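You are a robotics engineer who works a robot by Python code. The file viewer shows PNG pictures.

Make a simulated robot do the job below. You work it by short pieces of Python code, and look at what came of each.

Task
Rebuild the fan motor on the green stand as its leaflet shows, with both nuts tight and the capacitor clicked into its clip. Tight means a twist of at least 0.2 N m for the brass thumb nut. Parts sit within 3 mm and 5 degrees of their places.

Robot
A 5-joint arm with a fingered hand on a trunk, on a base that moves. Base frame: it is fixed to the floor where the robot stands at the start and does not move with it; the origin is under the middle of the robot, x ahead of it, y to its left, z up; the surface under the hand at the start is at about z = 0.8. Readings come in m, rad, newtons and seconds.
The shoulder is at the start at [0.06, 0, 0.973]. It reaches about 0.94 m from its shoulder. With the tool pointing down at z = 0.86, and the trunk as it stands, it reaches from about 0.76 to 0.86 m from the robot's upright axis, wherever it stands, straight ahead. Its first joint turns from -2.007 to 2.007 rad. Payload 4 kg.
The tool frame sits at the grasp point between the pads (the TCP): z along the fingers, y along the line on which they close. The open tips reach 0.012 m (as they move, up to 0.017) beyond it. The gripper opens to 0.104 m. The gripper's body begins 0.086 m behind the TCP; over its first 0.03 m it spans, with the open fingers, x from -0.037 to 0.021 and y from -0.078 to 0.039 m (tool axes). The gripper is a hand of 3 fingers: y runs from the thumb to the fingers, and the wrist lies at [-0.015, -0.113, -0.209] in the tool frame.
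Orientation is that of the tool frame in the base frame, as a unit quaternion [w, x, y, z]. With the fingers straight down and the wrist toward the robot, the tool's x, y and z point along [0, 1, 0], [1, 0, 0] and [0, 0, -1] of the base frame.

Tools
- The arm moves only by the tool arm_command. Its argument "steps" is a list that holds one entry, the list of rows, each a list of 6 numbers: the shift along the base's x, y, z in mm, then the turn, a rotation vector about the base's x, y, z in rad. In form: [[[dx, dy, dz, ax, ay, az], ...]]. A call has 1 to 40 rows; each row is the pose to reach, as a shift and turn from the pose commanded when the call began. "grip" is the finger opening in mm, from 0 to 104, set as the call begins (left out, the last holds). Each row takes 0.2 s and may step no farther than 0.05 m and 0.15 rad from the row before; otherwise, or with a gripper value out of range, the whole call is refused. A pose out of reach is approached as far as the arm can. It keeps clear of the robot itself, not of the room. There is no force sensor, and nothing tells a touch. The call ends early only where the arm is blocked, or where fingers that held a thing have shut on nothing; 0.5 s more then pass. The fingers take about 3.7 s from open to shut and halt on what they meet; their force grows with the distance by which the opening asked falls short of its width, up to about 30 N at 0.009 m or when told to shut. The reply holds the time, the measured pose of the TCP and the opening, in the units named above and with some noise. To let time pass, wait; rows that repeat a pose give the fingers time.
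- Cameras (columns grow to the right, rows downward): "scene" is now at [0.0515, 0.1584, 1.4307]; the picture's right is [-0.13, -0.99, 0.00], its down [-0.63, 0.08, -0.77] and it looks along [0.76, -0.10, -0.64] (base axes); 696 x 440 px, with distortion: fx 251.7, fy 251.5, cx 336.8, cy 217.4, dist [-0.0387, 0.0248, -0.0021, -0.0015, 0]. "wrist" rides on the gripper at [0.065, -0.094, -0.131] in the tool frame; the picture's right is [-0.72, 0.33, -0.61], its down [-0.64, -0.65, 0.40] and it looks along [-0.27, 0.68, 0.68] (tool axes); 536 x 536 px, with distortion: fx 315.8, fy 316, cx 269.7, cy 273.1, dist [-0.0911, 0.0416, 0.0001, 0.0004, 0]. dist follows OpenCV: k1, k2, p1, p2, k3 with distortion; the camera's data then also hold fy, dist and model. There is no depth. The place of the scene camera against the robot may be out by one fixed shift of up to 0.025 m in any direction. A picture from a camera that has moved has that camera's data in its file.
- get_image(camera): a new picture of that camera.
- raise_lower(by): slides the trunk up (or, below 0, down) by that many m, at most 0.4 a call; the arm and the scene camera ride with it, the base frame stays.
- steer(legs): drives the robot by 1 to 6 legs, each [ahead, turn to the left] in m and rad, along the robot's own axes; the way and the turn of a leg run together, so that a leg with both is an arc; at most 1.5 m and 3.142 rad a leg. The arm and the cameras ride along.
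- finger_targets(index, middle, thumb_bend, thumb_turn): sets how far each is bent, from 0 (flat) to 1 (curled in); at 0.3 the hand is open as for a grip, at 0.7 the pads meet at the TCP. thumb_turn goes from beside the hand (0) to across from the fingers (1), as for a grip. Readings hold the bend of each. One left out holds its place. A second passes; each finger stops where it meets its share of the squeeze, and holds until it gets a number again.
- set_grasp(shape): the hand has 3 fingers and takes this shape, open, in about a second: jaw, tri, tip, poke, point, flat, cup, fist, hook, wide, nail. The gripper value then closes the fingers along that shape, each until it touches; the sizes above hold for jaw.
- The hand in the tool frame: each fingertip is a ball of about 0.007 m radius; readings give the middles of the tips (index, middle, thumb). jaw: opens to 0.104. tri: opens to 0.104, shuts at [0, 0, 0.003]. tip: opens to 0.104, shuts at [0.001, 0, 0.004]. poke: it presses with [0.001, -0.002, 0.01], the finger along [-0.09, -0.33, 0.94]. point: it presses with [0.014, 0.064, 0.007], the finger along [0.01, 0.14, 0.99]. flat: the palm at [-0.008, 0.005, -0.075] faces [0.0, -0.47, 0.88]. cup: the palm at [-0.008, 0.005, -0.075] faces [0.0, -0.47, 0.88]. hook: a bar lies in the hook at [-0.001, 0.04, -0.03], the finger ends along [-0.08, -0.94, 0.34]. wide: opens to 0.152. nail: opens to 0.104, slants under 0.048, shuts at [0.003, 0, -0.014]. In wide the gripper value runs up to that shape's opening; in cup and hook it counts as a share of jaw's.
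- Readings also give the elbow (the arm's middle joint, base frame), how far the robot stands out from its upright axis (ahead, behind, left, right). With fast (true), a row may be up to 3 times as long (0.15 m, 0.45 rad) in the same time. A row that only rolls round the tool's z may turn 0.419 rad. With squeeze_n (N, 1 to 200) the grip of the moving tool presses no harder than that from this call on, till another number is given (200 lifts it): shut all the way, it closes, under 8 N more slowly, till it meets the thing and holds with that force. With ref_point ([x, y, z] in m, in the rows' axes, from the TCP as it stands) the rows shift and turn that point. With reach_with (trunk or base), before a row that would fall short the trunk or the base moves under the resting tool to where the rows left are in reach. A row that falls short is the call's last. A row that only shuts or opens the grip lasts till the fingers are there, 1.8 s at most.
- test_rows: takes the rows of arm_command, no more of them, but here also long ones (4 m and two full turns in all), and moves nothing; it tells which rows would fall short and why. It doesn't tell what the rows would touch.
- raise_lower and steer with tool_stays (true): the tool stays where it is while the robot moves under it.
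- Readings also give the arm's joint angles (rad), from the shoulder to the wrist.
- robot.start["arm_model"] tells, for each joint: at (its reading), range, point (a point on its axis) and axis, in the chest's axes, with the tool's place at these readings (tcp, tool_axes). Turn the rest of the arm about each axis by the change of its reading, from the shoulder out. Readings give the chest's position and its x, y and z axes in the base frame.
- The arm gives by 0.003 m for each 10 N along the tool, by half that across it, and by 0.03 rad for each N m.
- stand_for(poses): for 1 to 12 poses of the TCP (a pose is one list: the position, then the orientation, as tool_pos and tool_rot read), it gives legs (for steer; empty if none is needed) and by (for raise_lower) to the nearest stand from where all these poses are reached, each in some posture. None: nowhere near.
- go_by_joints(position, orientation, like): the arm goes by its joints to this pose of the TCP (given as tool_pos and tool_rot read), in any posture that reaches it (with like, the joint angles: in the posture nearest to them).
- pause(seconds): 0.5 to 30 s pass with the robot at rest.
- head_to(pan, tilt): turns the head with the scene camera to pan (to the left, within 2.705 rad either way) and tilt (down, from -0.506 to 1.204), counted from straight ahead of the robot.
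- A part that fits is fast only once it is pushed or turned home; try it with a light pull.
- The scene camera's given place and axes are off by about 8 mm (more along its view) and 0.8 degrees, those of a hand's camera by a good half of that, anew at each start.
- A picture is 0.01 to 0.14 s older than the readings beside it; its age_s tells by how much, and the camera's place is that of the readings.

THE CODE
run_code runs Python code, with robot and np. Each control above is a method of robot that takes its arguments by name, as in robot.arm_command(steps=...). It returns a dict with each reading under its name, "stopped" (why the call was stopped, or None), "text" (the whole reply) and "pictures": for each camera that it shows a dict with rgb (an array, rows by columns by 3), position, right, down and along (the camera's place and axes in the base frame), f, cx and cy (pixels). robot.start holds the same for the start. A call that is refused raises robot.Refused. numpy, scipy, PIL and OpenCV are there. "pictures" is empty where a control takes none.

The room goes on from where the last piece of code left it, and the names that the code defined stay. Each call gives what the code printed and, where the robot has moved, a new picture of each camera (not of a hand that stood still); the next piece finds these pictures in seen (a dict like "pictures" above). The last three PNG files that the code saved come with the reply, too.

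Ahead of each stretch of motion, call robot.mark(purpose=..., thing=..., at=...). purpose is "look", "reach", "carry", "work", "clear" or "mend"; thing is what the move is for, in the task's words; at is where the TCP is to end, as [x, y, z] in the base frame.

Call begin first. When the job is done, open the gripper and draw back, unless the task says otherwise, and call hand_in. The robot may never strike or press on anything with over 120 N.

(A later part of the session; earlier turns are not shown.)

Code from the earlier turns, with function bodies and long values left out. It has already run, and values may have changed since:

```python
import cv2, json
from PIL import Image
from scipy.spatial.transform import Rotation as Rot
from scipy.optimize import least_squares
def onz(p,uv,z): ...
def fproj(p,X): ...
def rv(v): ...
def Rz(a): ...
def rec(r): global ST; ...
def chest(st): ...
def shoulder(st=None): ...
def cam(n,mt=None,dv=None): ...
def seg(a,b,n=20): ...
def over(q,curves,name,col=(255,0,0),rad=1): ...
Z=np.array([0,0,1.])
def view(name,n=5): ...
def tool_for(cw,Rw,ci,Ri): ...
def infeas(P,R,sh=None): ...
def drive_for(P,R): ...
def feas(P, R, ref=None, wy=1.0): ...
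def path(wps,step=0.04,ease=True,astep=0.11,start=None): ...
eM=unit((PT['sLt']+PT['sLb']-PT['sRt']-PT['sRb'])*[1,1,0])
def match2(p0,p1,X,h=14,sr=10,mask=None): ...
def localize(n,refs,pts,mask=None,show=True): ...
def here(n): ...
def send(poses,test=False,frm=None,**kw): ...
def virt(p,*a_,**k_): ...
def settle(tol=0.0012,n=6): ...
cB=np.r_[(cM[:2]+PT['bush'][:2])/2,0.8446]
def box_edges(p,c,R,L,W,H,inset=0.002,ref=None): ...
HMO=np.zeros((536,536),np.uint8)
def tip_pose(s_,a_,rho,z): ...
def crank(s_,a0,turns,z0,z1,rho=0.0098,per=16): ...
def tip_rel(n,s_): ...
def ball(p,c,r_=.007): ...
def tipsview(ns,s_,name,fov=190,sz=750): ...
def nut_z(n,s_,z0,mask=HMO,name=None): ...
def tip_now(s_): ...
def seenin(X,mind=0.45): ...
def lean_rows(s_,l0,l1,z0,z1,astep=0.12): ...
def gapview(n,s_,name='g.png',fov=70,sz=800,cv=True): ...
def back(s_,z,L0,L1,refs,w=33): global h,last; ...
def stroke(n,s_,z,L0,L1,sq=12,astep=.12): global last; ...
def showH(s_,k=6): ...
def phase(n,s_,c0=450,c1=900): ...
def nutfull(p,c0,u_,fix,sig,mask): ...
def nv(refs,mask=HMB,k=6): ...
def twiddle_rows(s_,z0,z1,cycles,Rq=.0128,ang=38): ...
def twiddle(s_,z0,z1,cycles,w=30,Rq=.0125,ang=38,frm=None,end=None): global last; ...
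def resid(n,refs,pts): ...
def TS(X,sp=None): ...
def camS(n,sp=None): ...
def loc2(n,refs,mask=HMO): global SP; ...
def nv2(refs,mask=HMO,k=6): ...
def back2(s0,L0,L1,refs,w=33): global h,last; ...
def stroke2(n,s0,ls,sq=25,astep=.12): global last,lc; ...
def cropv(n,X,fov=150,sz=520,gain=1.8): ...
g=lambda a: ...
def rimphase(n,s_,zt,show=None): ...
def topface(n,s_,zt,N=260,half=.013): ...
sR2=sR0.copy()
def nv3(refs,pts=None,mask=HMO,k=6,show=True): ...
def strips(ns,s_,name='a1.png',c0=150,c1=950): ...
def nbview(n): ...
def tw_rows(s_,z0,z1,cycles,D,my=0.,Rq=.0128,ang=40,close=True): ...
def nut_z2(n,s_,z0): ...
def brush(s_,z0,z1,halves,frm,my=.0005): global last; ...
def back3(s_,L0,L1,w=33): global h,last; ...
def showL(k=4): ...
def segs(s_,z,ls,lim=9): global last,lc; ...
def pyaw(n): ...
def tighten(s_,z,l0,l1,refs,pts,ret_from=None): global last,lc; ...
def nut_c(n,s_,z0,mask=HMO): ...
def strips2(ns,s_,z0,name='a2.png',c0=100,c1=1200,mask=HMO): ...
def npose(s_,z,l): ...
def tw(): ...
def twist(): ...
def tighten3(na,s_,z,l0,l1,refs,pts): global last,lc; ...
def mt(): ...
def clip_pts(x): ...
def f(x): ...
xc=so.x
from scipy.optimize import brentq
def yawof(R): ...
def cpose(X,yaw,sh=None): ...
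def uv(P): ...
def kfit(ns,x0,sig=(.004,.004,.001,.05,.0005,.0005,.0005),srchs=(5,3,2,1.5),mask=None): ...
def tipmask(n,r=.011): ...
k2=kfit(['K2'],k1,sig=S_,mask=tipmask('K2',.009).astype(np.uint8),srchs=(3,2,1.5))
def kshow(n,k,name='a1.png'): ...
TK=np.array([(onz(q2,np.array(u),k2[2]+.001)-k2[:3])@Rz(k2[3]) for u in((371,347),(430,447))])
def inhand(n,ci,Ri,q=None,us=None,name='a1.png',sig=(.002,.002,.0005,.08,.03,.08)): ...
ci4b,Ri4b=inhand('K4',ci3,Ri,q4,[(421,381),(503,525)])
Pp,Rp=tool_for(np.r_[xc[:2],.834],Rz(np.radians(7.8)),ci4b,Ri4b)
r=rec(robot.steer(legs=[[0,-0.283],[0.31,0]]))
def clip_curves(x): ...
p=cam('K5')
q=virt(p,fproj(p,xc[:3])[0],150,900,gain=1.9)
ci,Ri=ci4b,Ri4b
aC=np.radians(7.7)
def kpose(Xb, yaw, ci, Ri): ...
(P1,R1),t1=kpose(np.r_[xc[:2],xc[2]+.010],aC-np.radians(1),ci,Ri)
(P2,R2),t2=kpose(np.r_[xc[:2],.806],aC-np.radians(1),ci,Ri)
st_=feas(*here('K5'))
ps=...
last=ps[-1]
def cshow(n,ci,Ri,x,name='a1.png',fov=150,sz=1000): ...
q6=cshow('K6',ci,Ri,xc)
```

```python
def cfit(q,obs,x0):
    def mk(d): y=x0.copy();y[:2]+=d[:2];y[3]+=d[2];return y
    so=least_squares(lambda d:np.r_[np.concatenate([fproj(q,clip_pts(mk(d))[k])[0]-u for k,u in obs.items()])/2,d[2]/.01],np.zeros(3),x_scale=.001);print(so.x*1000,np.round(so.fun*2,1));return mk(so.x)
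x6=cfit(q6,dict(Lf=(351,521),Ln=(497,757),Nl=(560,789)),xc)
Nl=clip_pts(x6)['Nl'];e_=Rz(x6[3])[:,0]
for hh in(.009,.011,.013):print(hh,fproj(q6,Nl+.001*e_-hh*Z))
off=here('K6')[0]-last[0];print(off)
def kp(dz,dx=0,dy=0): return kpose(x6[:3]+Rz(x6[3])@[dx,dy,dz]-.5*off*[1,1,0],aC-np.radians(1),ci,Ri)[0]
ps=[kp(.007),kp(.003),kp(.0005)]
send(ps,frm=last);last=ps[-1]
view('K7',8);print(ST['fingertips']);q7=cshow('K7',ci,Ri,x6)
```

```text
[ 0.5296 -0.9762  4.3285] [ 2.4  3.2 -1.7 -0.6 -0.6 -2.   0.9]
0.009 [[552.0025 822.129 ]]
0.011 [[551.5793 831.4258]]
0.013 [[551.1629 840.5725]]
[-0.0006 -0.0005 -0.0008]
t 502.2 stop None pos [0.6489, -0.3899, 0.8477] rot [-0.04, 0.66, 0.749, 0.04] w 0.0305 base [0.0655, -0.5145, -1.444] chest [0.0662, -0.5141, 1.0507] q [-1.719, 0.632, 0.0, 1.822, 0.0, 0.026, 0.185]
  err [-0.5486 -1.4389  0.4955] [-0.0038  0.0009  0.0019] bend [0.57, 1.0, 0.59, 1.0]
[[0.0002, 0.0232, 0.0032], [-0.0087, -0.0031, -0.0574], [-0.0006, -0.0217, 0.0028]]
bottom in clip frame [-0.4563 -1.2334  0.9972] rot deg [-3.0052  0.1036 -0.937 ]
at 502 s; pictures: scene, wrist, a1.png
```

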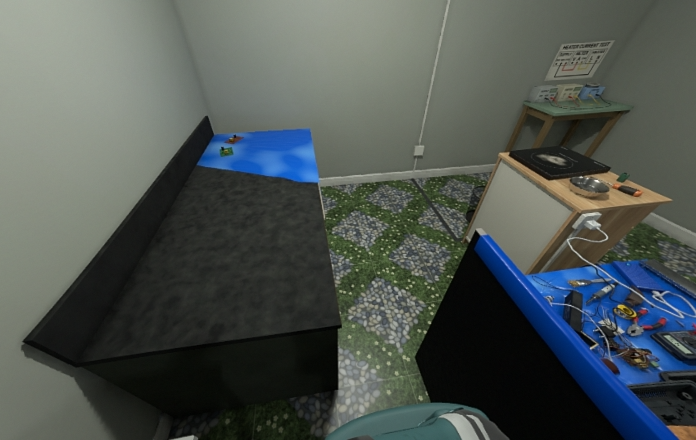

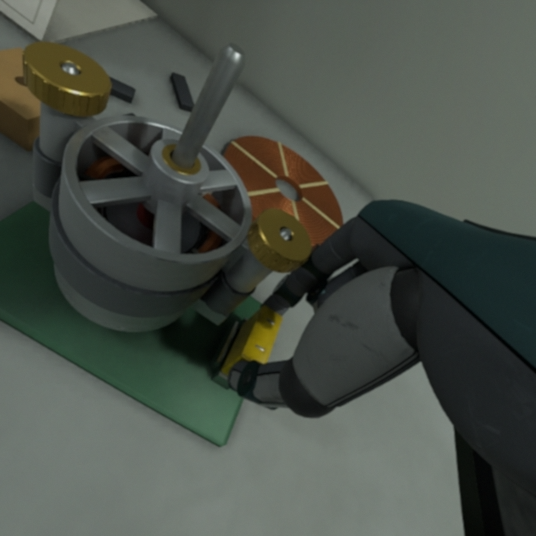

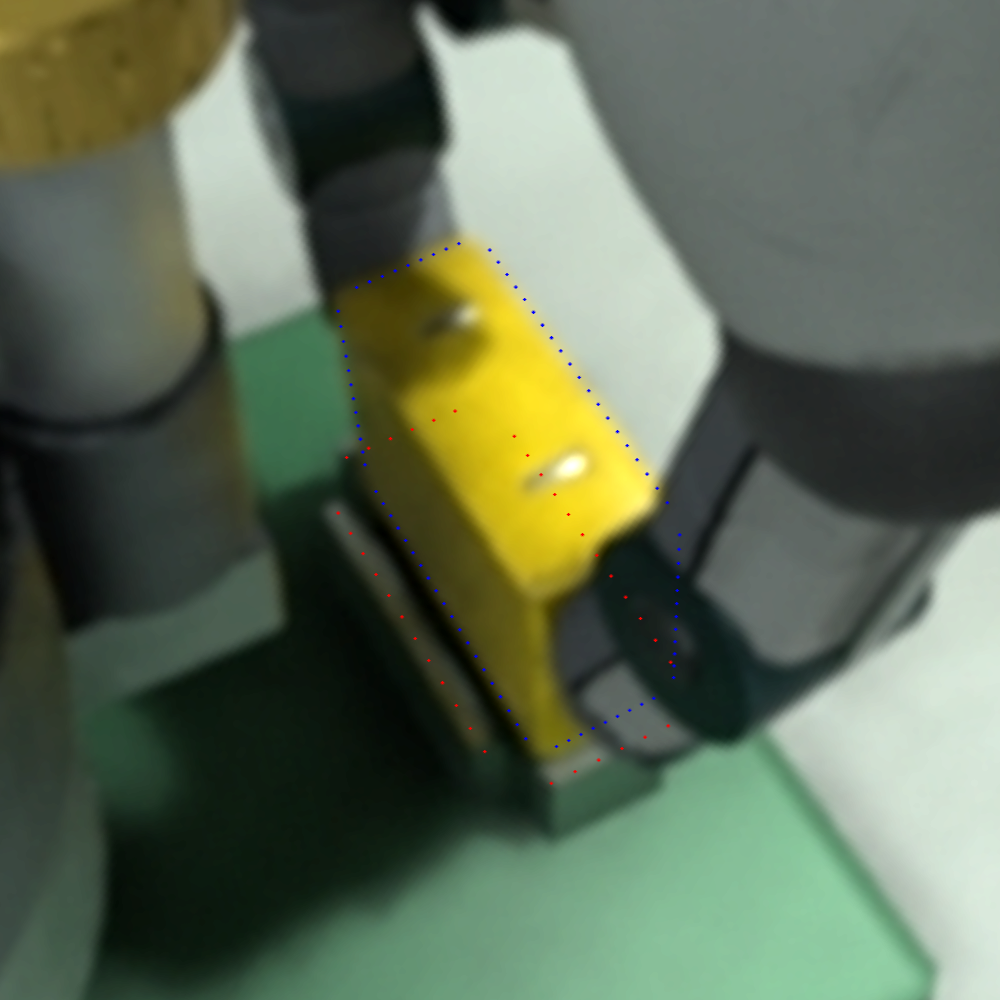

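```python
x7=cfit(q7,dict(Lf=(331,509),Ln=(481,748),Nl=(543,778)),x6);cshow('K7',ci,Ri,x7)
ps=[kp(.0002,.0009,.0012),kp(-.002,.0009,.0012),kp(-.0045,.0009,.0011),kp(-.0065,.0009,.001)]
send(ps,frm=last);last=ps[-1]
view('K8',8);print(ST['fingertips']);q8=cshow('K8',ci,Ri,x7)
```

```text
[0.5796 0.3864 2.6736] [ 0.7  0.4 -2.6 -0.8  2.   0.5  0.5]
bottom in clip frame [-1.0867 -1.5353  0.9972] rot deg [-3.005   0.1076 -1.0901]
t 503.3 stop None pos [0.6501, -0.3883, 0.8401] rot [-0.04, 0.66, 0.749, 0.04] w 0.0306 base [0.0656, -0.5145, -1.444] chest [0.0661, -0.5142, 1.0507] q [-1.719, 0.649, 0.0, 1.813, 0.0, 0.016, 0.185]
  err [ 0.4612 -1.3675  0.7573] [-0.0045 -0.0006  0.0019] bend [0.57, 1.0, 0.59, 1.0]
[[0.0002, 0.0232, 0.0032], [-0.0087, -0.0031, -0.0574], [-0.0006, -0.0217, 0.0028]]
bottom in clip frame [ 0.863  -0.6283 -5.7374] rot deg [-2.9937  0.0243 -1.0923]
at 503 s; pictures: scene, wrist, a1.png
```

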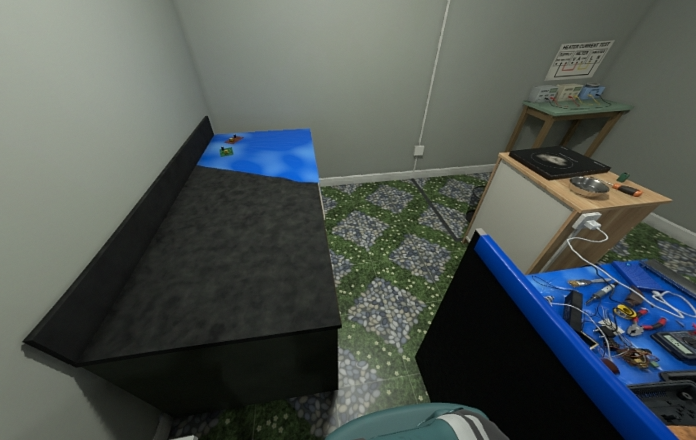

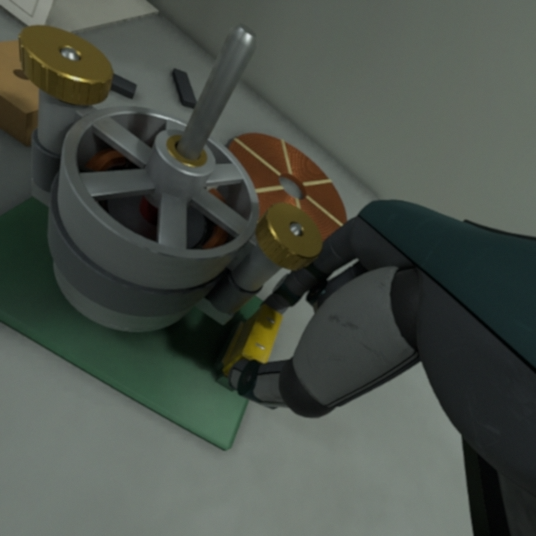

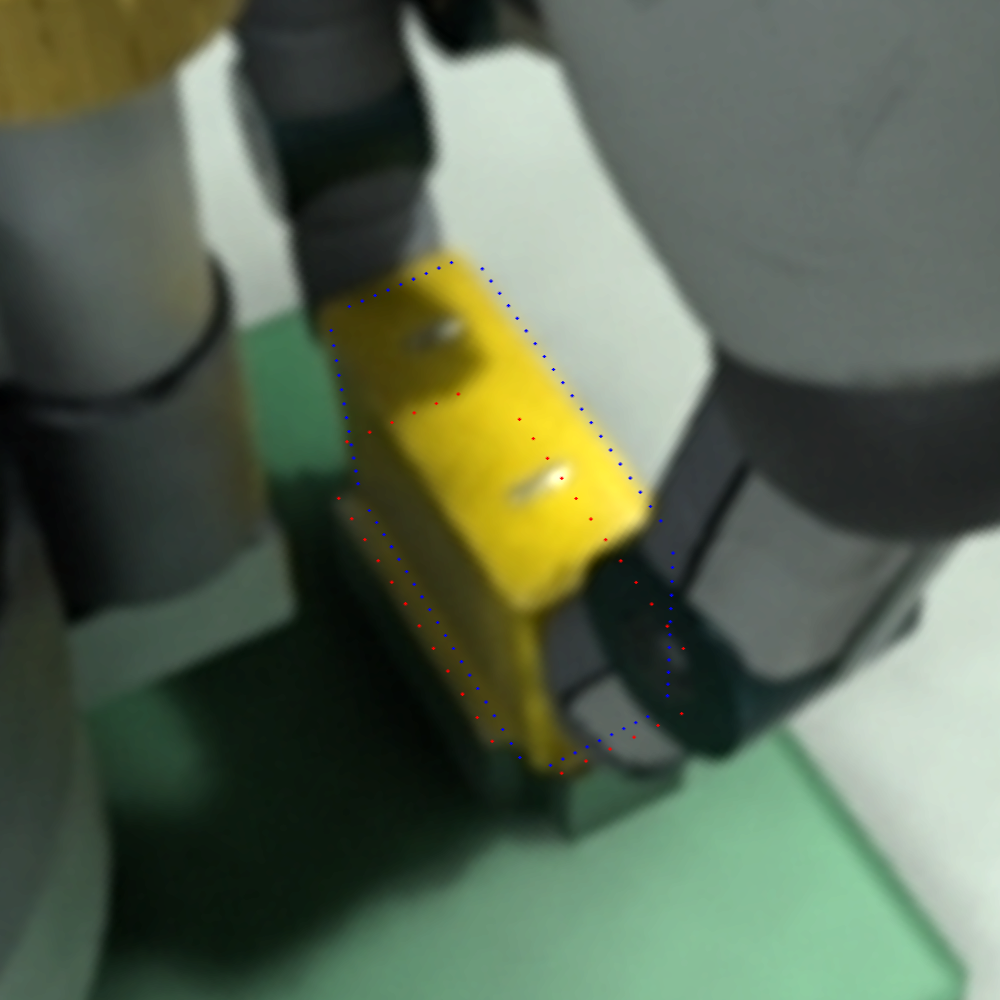

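```python
ps=[kp(-.0075,.0005,.0008),kp(-.009,.0004,.0006),kp(-.011,.0003,.0003),kp(-.013,.0003,0),kp(-.015,.0003,-.0002),kp(-.0165,.0003,-.0003)]
robot.mark(purpose='work',thing='capacitor',at=[float(v) for v in ps[-1][0]])
send(ps,frm=last,grip=0,squeeze_n=24);last=ps[-1]
view('K9',8);print(ST['fingertips']);q9=cshow('K9',ci,Ri,x7);print(here('K9')[0]-last[0])
```

```text
t 504.9 stop None pos [0.6498, -0.3898, 0.8332] rot [-0.039, 0.66, 0.749, 0.041] w 0.0291 base [0.0656, -0.5145, -1.444] chest [0.0659, -0.5142, 1.0506] q [-1.717, 0.665, 0.0, 1.817, 0.0, -0.005, 0.183]
  err [ 0.3914 -1.52    3.0668] [-0.0037 -0.0023  0.0015] bend [0.57, 1.0, 0.59, 1.0]
[[0.0002, 0.0232, 0.0032], [-0.0092, -0.0018, -0.0582], [0.0001, -0.0204, 0.0031]]
bottom in clip frame [  0.2163  -2.0548 -13.4249] rot deg [-3.0386 -0.0786 -1.1148]
[ 0.0004 -0.0015  0.0031]
at 505 s; pictures: scene, wrist, a1.png
```

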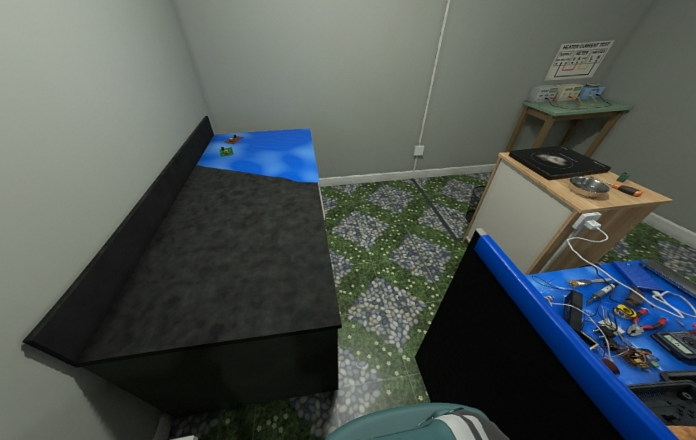

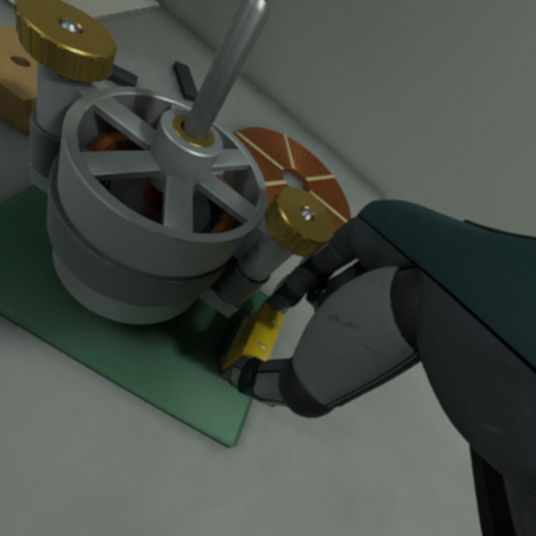

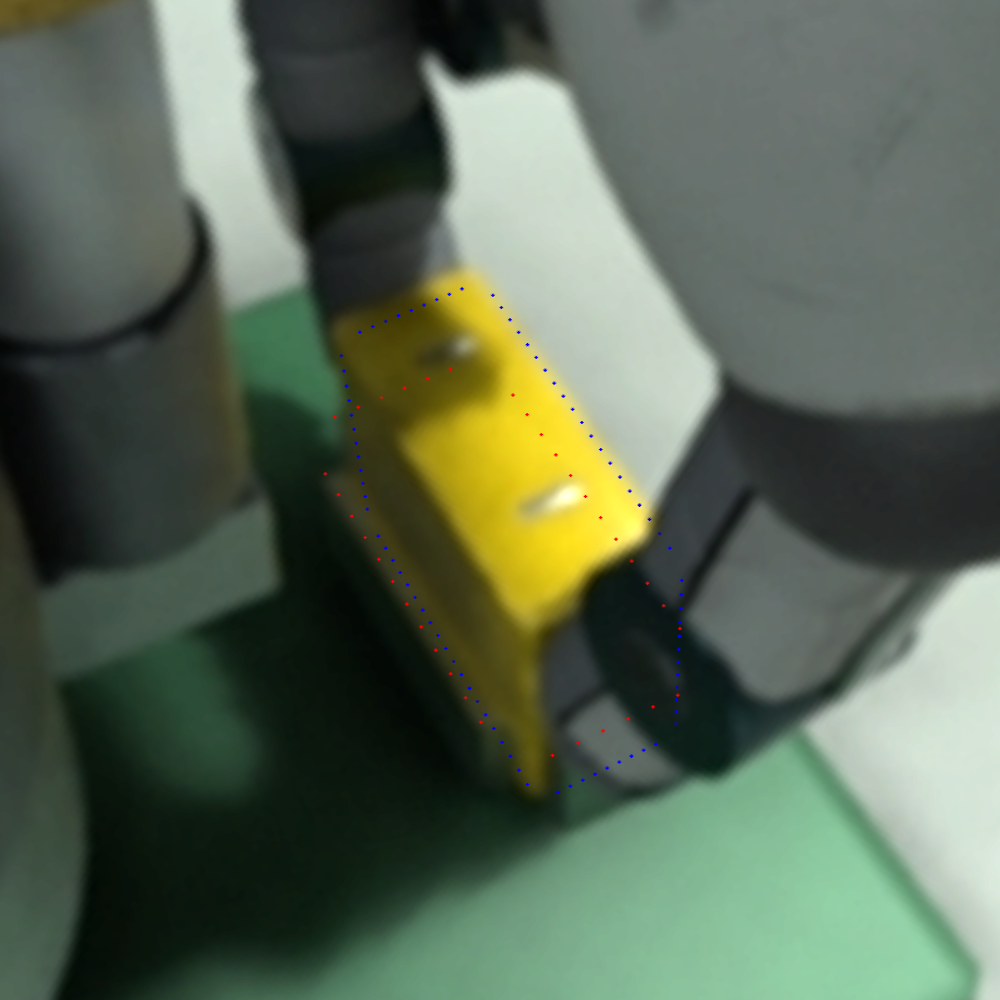

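```python
p=cam('K9')
LK={k:onz(p,np.array(u,float),z_) for k,(u,z_) in dict(a=((70,27),.9105),b=((307,213),.910),c=((234,446),.806),d=((226,316),.838),e=((178,63),.805),f=((197,127),.898),g=((137,80),.805),h=((293,180),.804),i=((85,165),.893),j=((178,228),.893),k=((48,190),.85),l=((21,61),.83),m=((258,291),.806),n=((243,222),.893),o=((125,107),.893)).items()}
for n in['K8','K7','K6']:localize(n,['K9'],LK,mask=HMO)
ps=[kp(-.018,.0003,.0003),kp(-.0195,.0003,.0006)]
send(ps,frm=last,grip=0,squeeze_n=30);last=ps[-1]
view('K10',8);localize('K10',['K9'],LK,mask=HMO);print(ST['fingertips']);print(here('K10')[0]-last[0],here('K10')[0]-here('K9')[0])
def cmpk(ns,name='a1.png',sz=800):
    ims=[]
    for n in ns:
        p=cam(n);X=x7[:3]+[0,0,.003];q=virt(p,fproj(p,X)[0],110*.182/np.linalg.norm(p['position']-X),sz,gain=2.4);a=over(q,clip_curves(x7),None);cv2.putText(a,n,(5,20),0,.7,(255,0,0),2);ims.append(a)
    Image.fromarray(np.hstack(ims)).save(name)
cmpk(['K9','K10'])
```

```text
K8 dv [-0.2  -0.39 -0.18  0.3   1.54 -0.54] 12 pts, med 0.23 bad ['f', 'k', 'o']
K7 dv [-0.31 -0.53 -0.72 -0.06  0.82 -0.59] 11 pts, med 0.21 bad ['j', 'k']
K6 dv [-0.28 -0.13 -0.31  0.31  1.19 -1.59] 11 pts, med 0.39 bad ['j', 'k', 'o']
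t 505.6 stop None pos [0.65, -0.3888, 0.8321] rot [-0.039, 0.66, 0.749, 0.043] w 0.0279 base [0.0656, -0.5145, -1.444] chest [0.0645, -0.514, 1.0513] q [-1.717, 0.668, 0.0, 1.817, 0.0, -0.01, 0.185]
  err [ 0.2136 -1.6632  5.3982] [-0.0024 -0.0047  0.0003] bend [0.58, 1.0, 0.59, 1.0]
K10 dv [ 0.19 -0.95 -0.51 -0.33  0.45 -0.87] 12 pts, med 0.17 bad ['h']
[[0.0012, 0.0229, 0.0039], [-0.0092, -0.0018, -0.0582], [0.0001, -0.0204, 0.0031]]
[ 0.0004 -0.0026  0.0049] [-0.0001 -0.0002 -0.0012]
at 506 s; pictures: scene, wrist, a1.png
```

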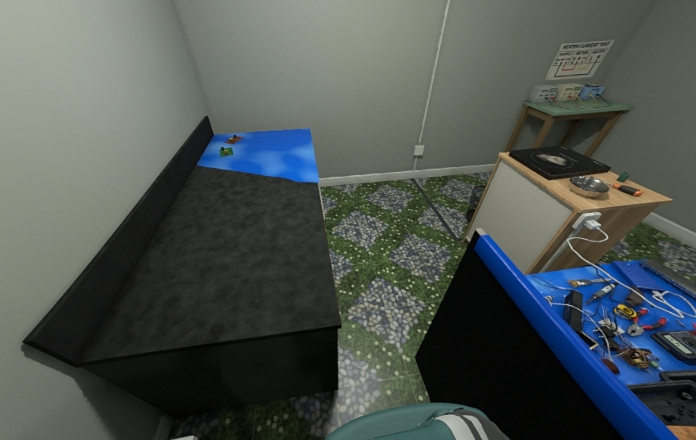

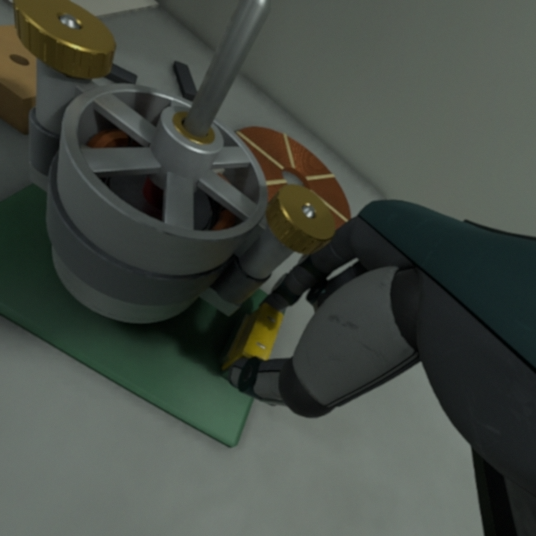

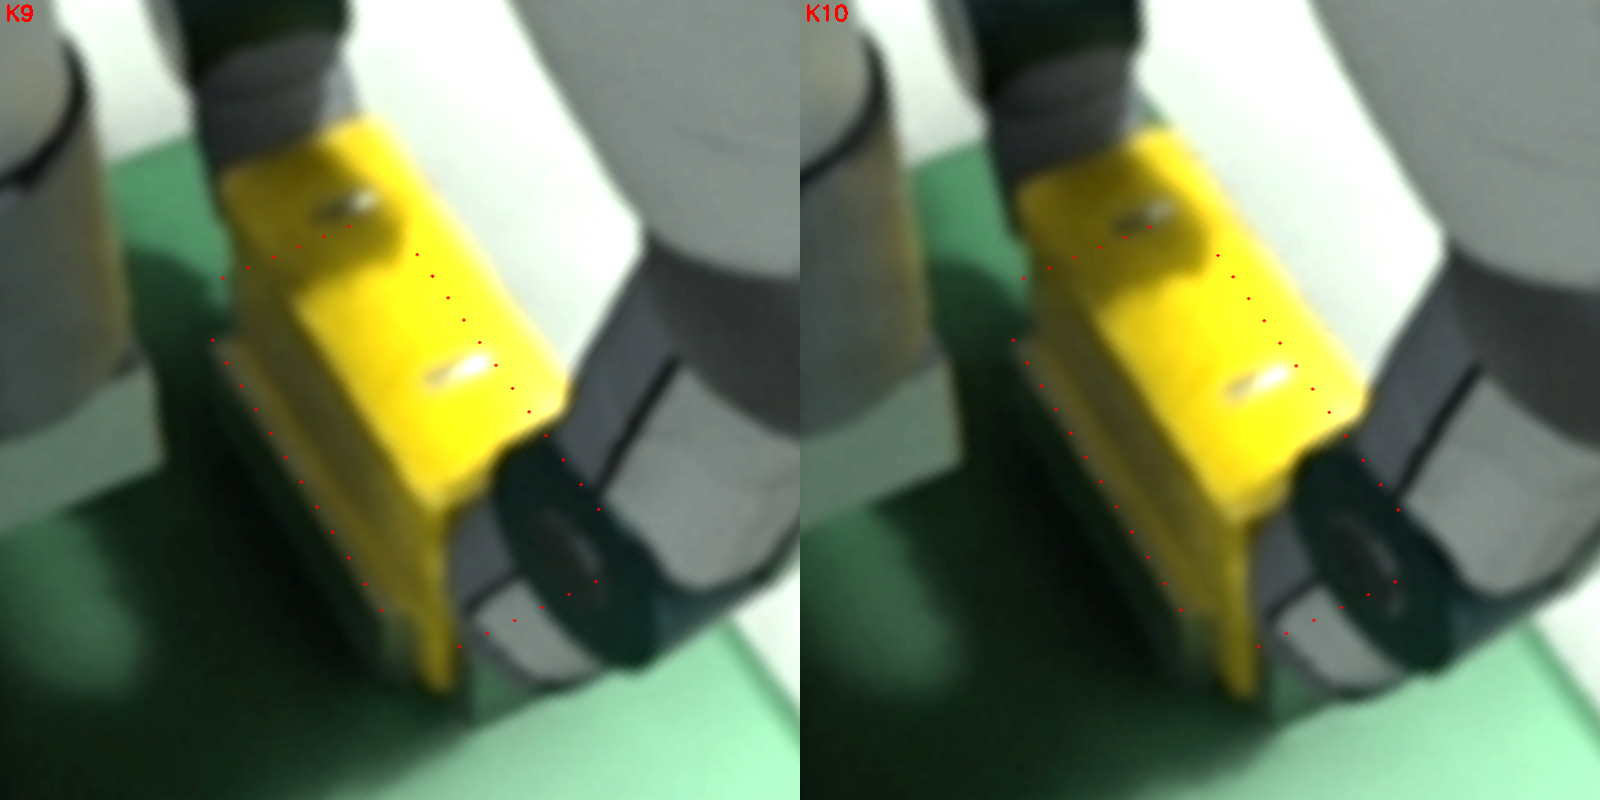

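```python
ps=[kp(-.017,.0003,.0006),kp(-.0145,.0003,.0003),kp(-.0122,.0003,.0002)]
robot.mark(purpose='work',thing='capacitor',at=[float(v) for v in ps[-1][0]])
send(ps,frm=last);last=ps[-1]
view('K11',8);localize('K11',['K9'],LK,mask=HMO);print(ST['fingertips']);print(here('K11')[0]-last[0],here('K11')[0]-here('K10')[0])
cmpk(['K9','K10','K11'],sz=600)
```

```text
t 506.4 stop None pos [0.6498, -0.39, 0.832] rot [-0.04, 0.66, 0.749, 0.042] w 0.0275 base [0.0656, -0.5145, -1.444] chest [0.0653, -0.5142, 1.0501] q [-1.717, 0.661, 0.0, 1.822, 0.0, -0.009, 0.187]
  err [-0.1405 -2.1142 -1.7987] [-0.0005 -0.0033 -0.0006] bend [0.57, 1.0, 0.59, 1.0]
K11 dv [ 0.35 -0.09  0.41 -0.61  0.55 -0.45] 13 pts, med 0.11 bad []
[[0.0012, 0.0229, 0.0039], [-0.0092, -0.0018, -0.0582], [0.0001, -0.0204, 0.0031]]
[ 0.0002 -0.0022 -0.0014] [-0.0001  0.      0.001 ]
at 506 s; pictures: scene, wrist, a1.png
```

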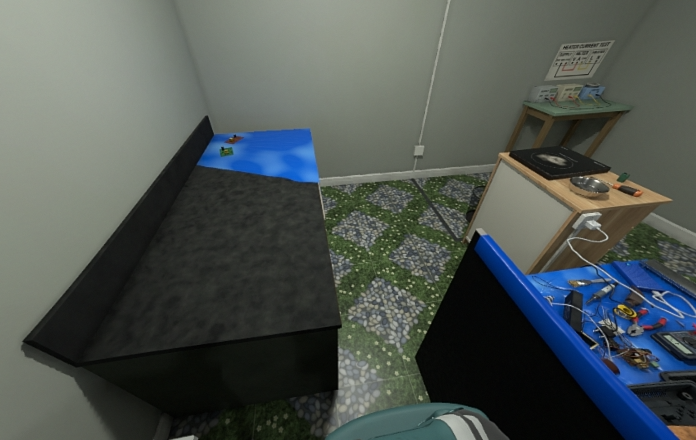

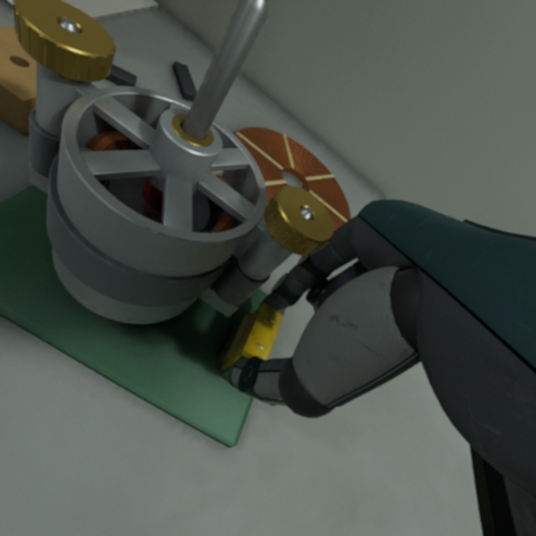

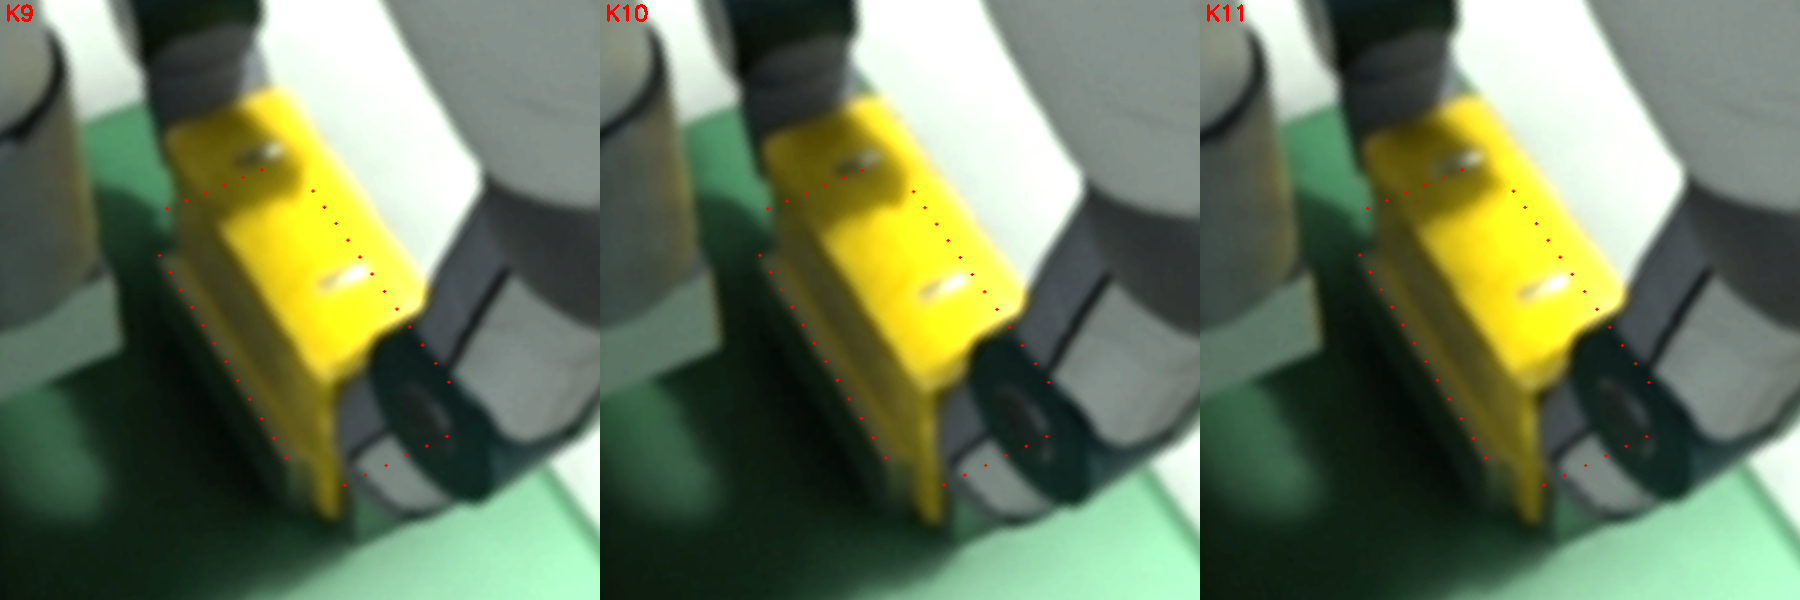

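```python
ps=[kp(-.0112,.0003,-.0008)]
send(ps,frm=last);last=ps[-1]
view('K12',8);localize('K12',['K9','K11'],LK,mask=HMO);print(ST['fingertips']);print(here('K12')[0]-last[0],here('K12')[0]-here('K11')[0])
cmpk(['K10','K11','K12'],sz=600)
def kshift(a,b_):
    out=[]
    for t in TK:
        X=x7[:3]+Rz(x7[3])@t+[0,0,.013];m=match2(cam(a),cam(b_),X)
        out.append(None if not m else np.round(m[0]-fproj(cam(b_),X)[0],2))
    return out
for a,b_ in(('K9','K10'),('K10','K11'),('K10','K12')):print(a,b_,kshift(a,b_))
X=x7[:3]+[0,0,.014];print('px per mm up',fproj(cam('K12'),X+.001*Z)-fproj(cam('K12'),X))
```

```text
t 506.8 stop None pos [0.6502, -0.3909, 0.833] rot [-0.039, 0.66, 0.749, 0.042] w 0.0274 base [0.0656, -0.5145, -1.444] chest [0.0656, -0.5138, 1.0502] q [-1.716, 0.66, 0.0, 1.824, 0.0, -0.009, 0.185]
  err [-0.1828 -1.8375 -2.364 ] [-0.0014 -0.0031 -0.0002] bend [0.57, 1.0, 0.59, 1.0]
K12 dv [ 0.29 -0.06  0.29  0.1   0.66 -0.38] 12 pts, med 0.19 bad ['i']
[[0.0012, 0.0229, 0.0039], [-0.0092, -0.0018, -0.0582], [0.0001, -0.0204, 0.0031]]
[ 0.0001 -0.0019 -0.0021] [ 0.     -0.0007  0.0003]
K9 K10 [array([-1.44,  0.6 ]), array([-1.26,  0.65])]
K10 K11 [array([-0.04,  0.11]), array([ 0.19, -0.21])]
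K10 K12 [array([0.62, 0.38]), array([1.22, 0.15])]
px per mm up [[ 0.9599 -0.6469]]
at 507 s; pictures: scene, wrist, a1.png
```

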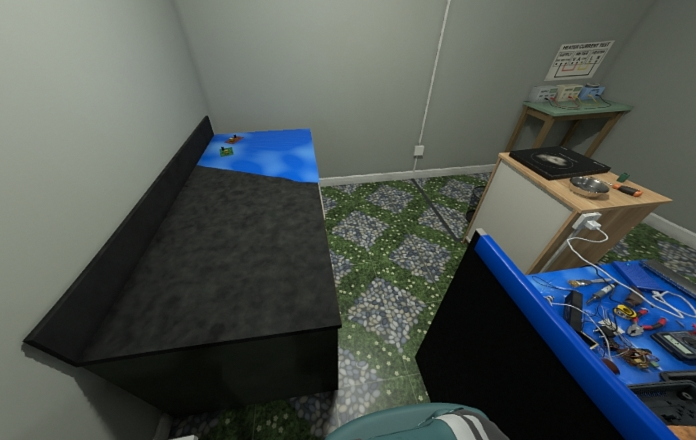

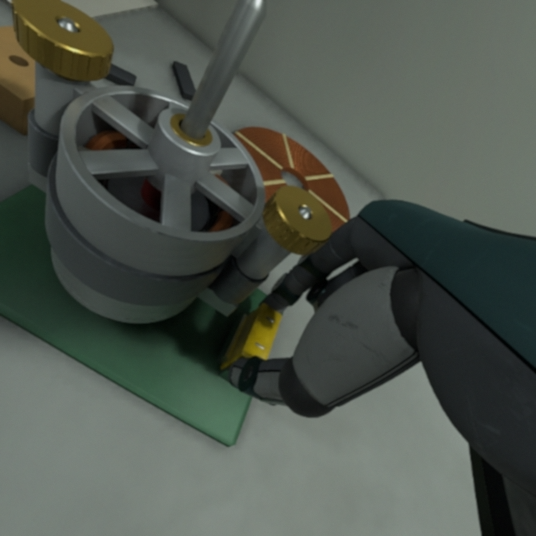

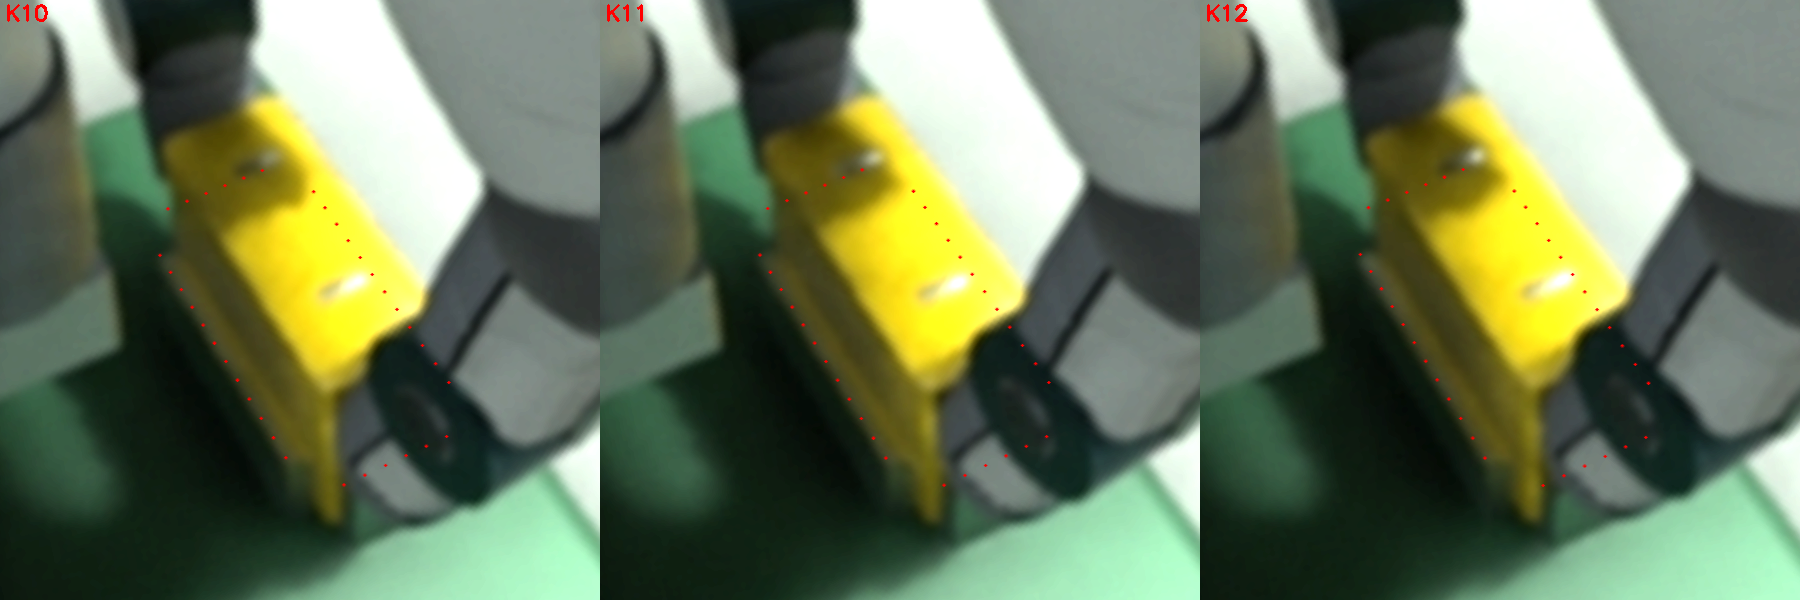

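```python
Pn,Rn=kp(-.0145,.0003,0)
Pend=Pn+[-.02,-.04,.15]
robot.mark(purpose='clear',thing='capacitor',at=[float(v) for v in Pend])
send([(Pn,Rn)],frm=last,grip=54);last=(Pn,Rn)
if ST['width']<.044:settle()
print(ST['width'],ST['fingertips'])
view('K13',8);localize('K13',['K9','K11'],LK,mask=HMO)
if ST['width']>.042:
    ps=path([feas(Pn+[0,-.004,.025],Rn),feas(Pn+[-.005,-.02,.085],Rn),feas(Pend,Rn)],step=.03,start=last)
    send(ps,frm=last);last=ps[-1]
    view('K14',8)
    cmpk(['K10','K13','K14'],sz=600);print(kshift('K10','K13'))
    p=cam('K14');Image.fromarray(virt(p,fproj(p,np.r_[cB[:2]-.02*eM[:2],.86])[0],300,1100,gain=1.7)['rgb']).save('a2.png')
    p=cam('K13');Image.fromarray(virt(p,fproj(p,np.r_[cB[:2]-.01*eM[:2],.87])[0],400,1200,gain=2.2)['rgb']).save('a3.png')
```

```text
t 507.4 stop None pos [0.648, -0.3916, 0.8311] rot [-0.039, 0.66, 0.749, 0.042] w 0.0342 base [0.0657, -0.5145, -1.444] chest [0.0648, -0.5141, 1.0503] q [-1.717, 0.663, 0.0, 1.822, 0.0, -0.01, 0.185]
  err [-1.424  -2.8504 -0.2514] [-0.0019 -0.0038  0.0004] bend [0.55, 1.0, 0.58, 1.0]
settled t 508.6 0.0552 [[0.0003, 0.0346, 0.0038], [-0.0091, -0.0038, -0.0485], [-0.0012, -0.0345, 0.003]] [0.49, 0.93, 0.49, 1.0]
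0.0552 [[0.0003, 0.0346, 0.0038], [-0.0091, -0.0038, -0.0485], [-0.0012, -0.0345, 0.003]]
K13 dv [ 1.17  0.47  0.58  0.36 -0.1  -2.34] 12 pts, med 0.21 bad ['h', 'k', 'o']
t 510.7 stop None pos [0.6297, -0.4281, 0.9818] rot [-0.029, 0.669, 0.742, 0.033] w 0.0552 base [0.0657, -0.5145, -1.444] chest [0.0651, -0.5141, 1.0503] q [-1.665, 0.323, 0.0, 1.859, 0.0, 0.295, 0.147]
  err [-0.6665 -0.0367  0.0573] [ 0.0005 -0.0013 -0.0021] bend [0.49, 0.93, 0.49, 1.0]
[None, array([0.93, 0.46])]
at 511 s; pictures: scene, wrist, a1.png, a2.png, a3.png
```

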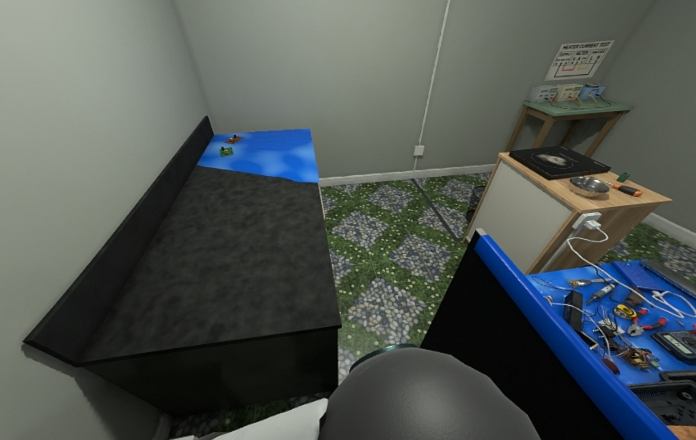

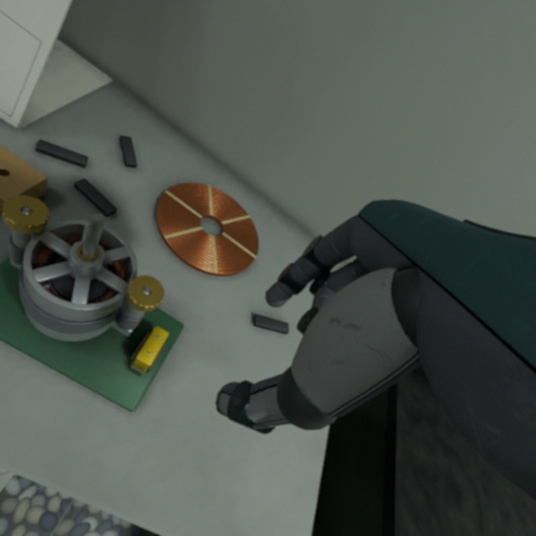

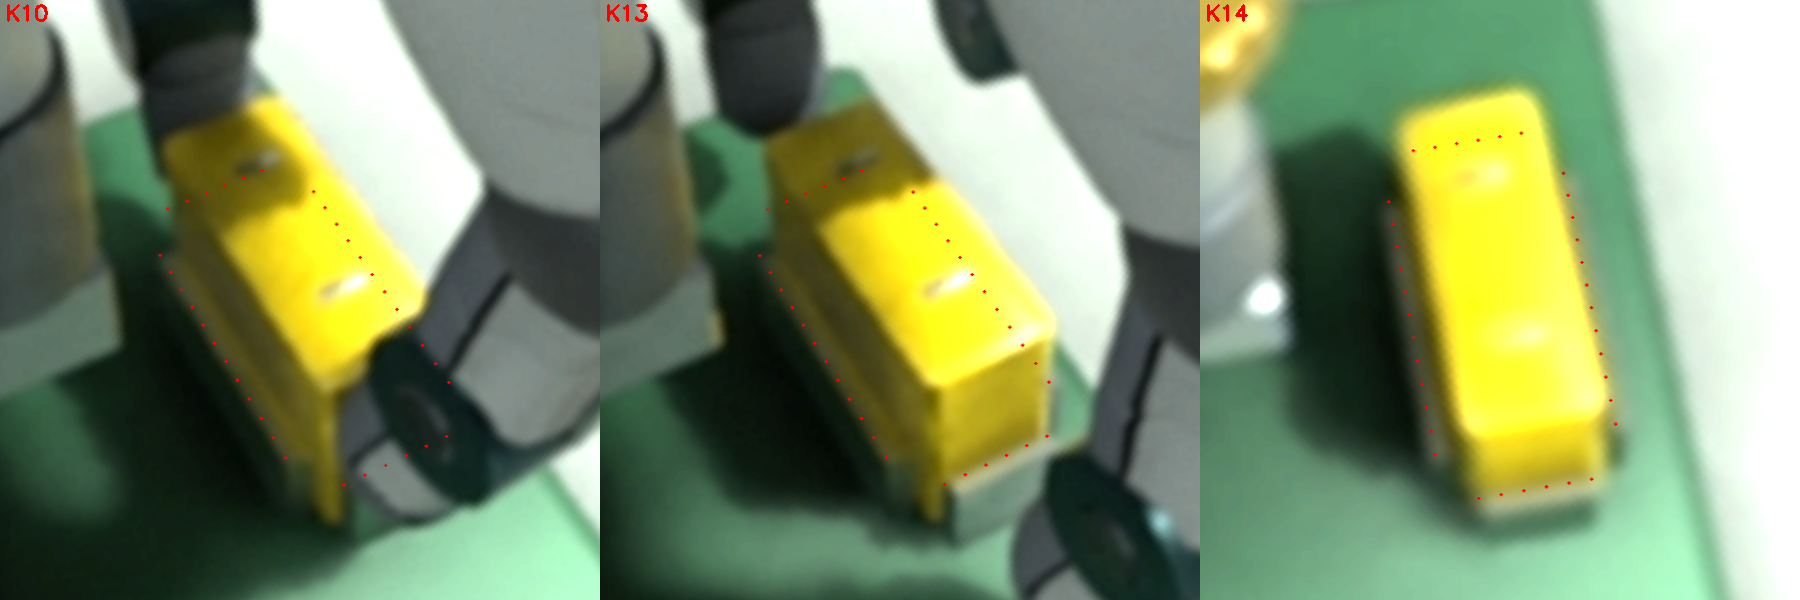

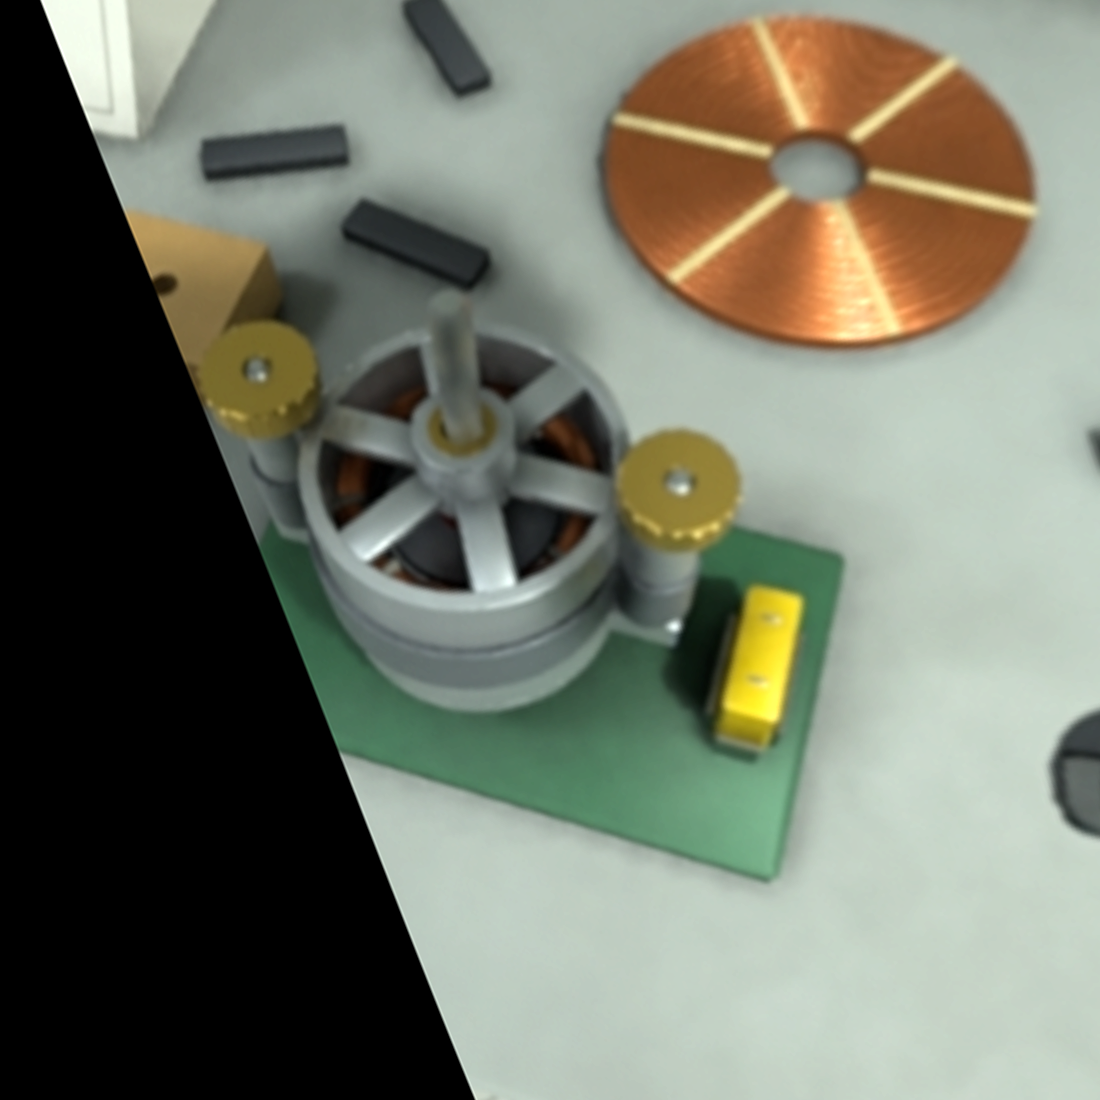

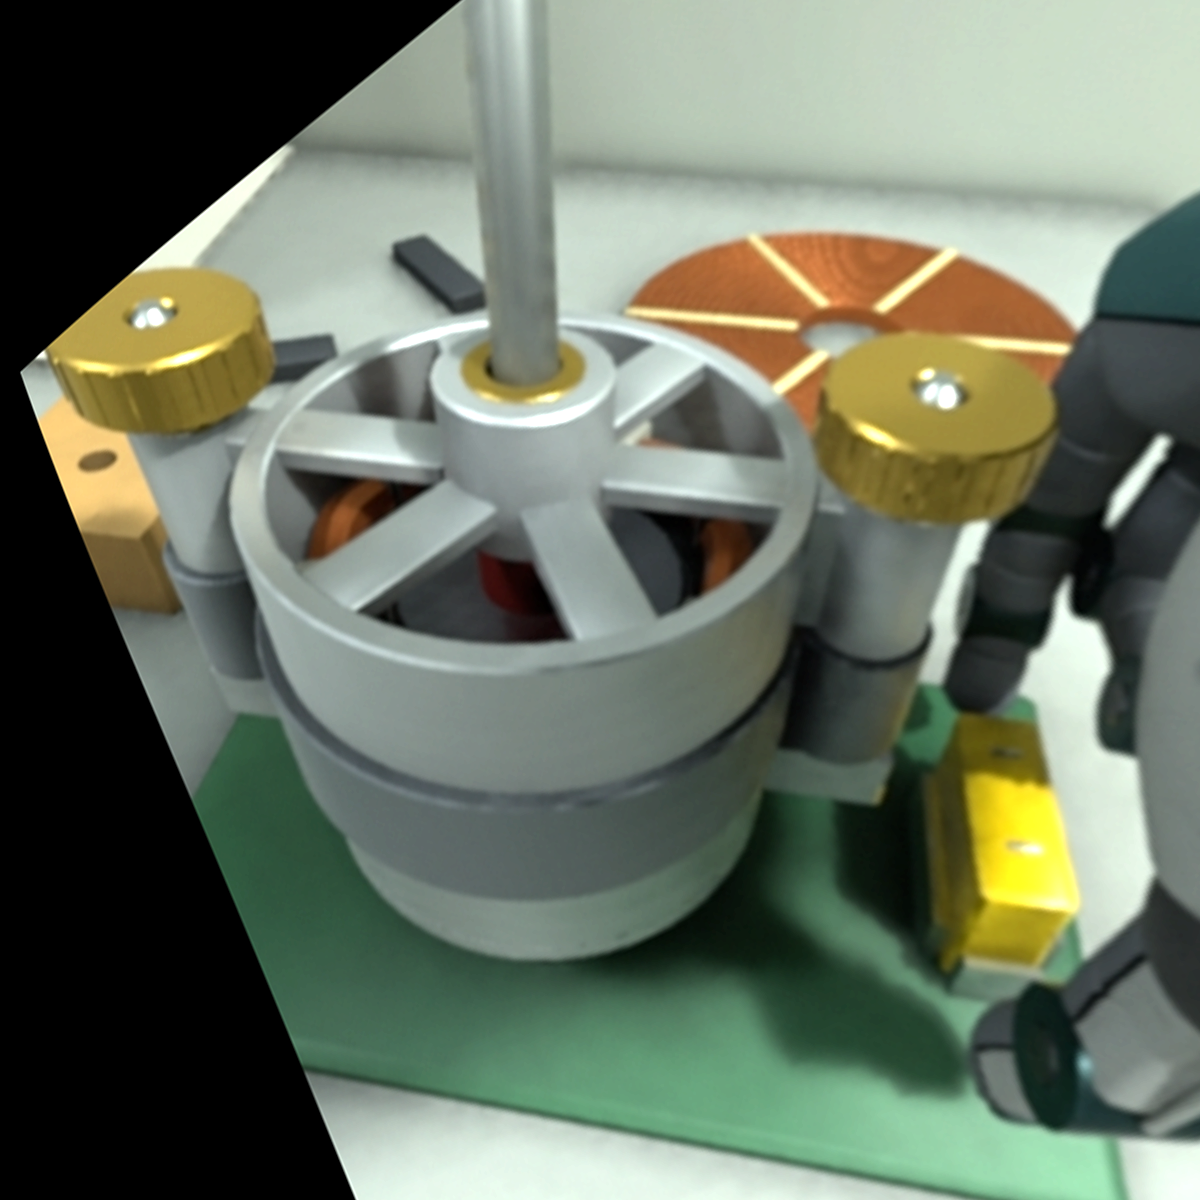

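```python
Xn=x7[:3]+Rz(x7[3])@[-.017,.003,-.002]
QZ={};ims=[]
for n in['K6','K13']:
    p=cam(n);q=virt(p,fproj(p,Xn)[0],60*.175/np.linalg.norm(p['position']-Xn),900,gain=2.6);QZ[n]=q;ims.append((255*(q['rgb']/255.)**.7).astype(np.uint8))
Image.fromarray(np.hstack(ims)).save('a1.png')
ims=[]
X2=k2[:3]+Rz(k2[3])@[-.017,.003,-.016]
for n,X in(('K2',X2),('K14',Xn)):
    p=cam(n);q=virt(p,fproj(p,X)[0],60*.175/np.linalg.norm(p['position']-X),900,gain=1.8);QZ[n]=q;ims.append((255*(q['rgb']/255.)**.7).astype(np.uint8))
Image.fromarray(np.hstack(ims)).save('a2.png')
for n,X,a in(('K2',X2,k2[3]),('K13',Xn,x7[3]),('K14',Xn,x7[3])):
    print(n,(cam(n)['position']-X)@Rz(a),[np.round(fproj(QZ[n],X+.001*Rz(a)[:,i])-fproj(QZ[n],X),1) for i in range(3)])
```

```text
K2 [-0.0781  0.041   0.1536] [array([[-12.5, -20.7]]), array([[-24. ,  10.9]]), array([[  0. , -13.5]])]
K13 [-0.078   0.0484  0.1503] [array([[-14.2, -19.6]]), array([[-23. ,  12.2]]), array([[  0. , -14.2]])]
K14 [-0.1023  0.0186  0.2993] [array([[ -4.8, -25.1]]), array([[-26.6,   4.6]]), array([[-0. , -8.9]])]
at 511 s; pictures: a1.png, a2.png
```

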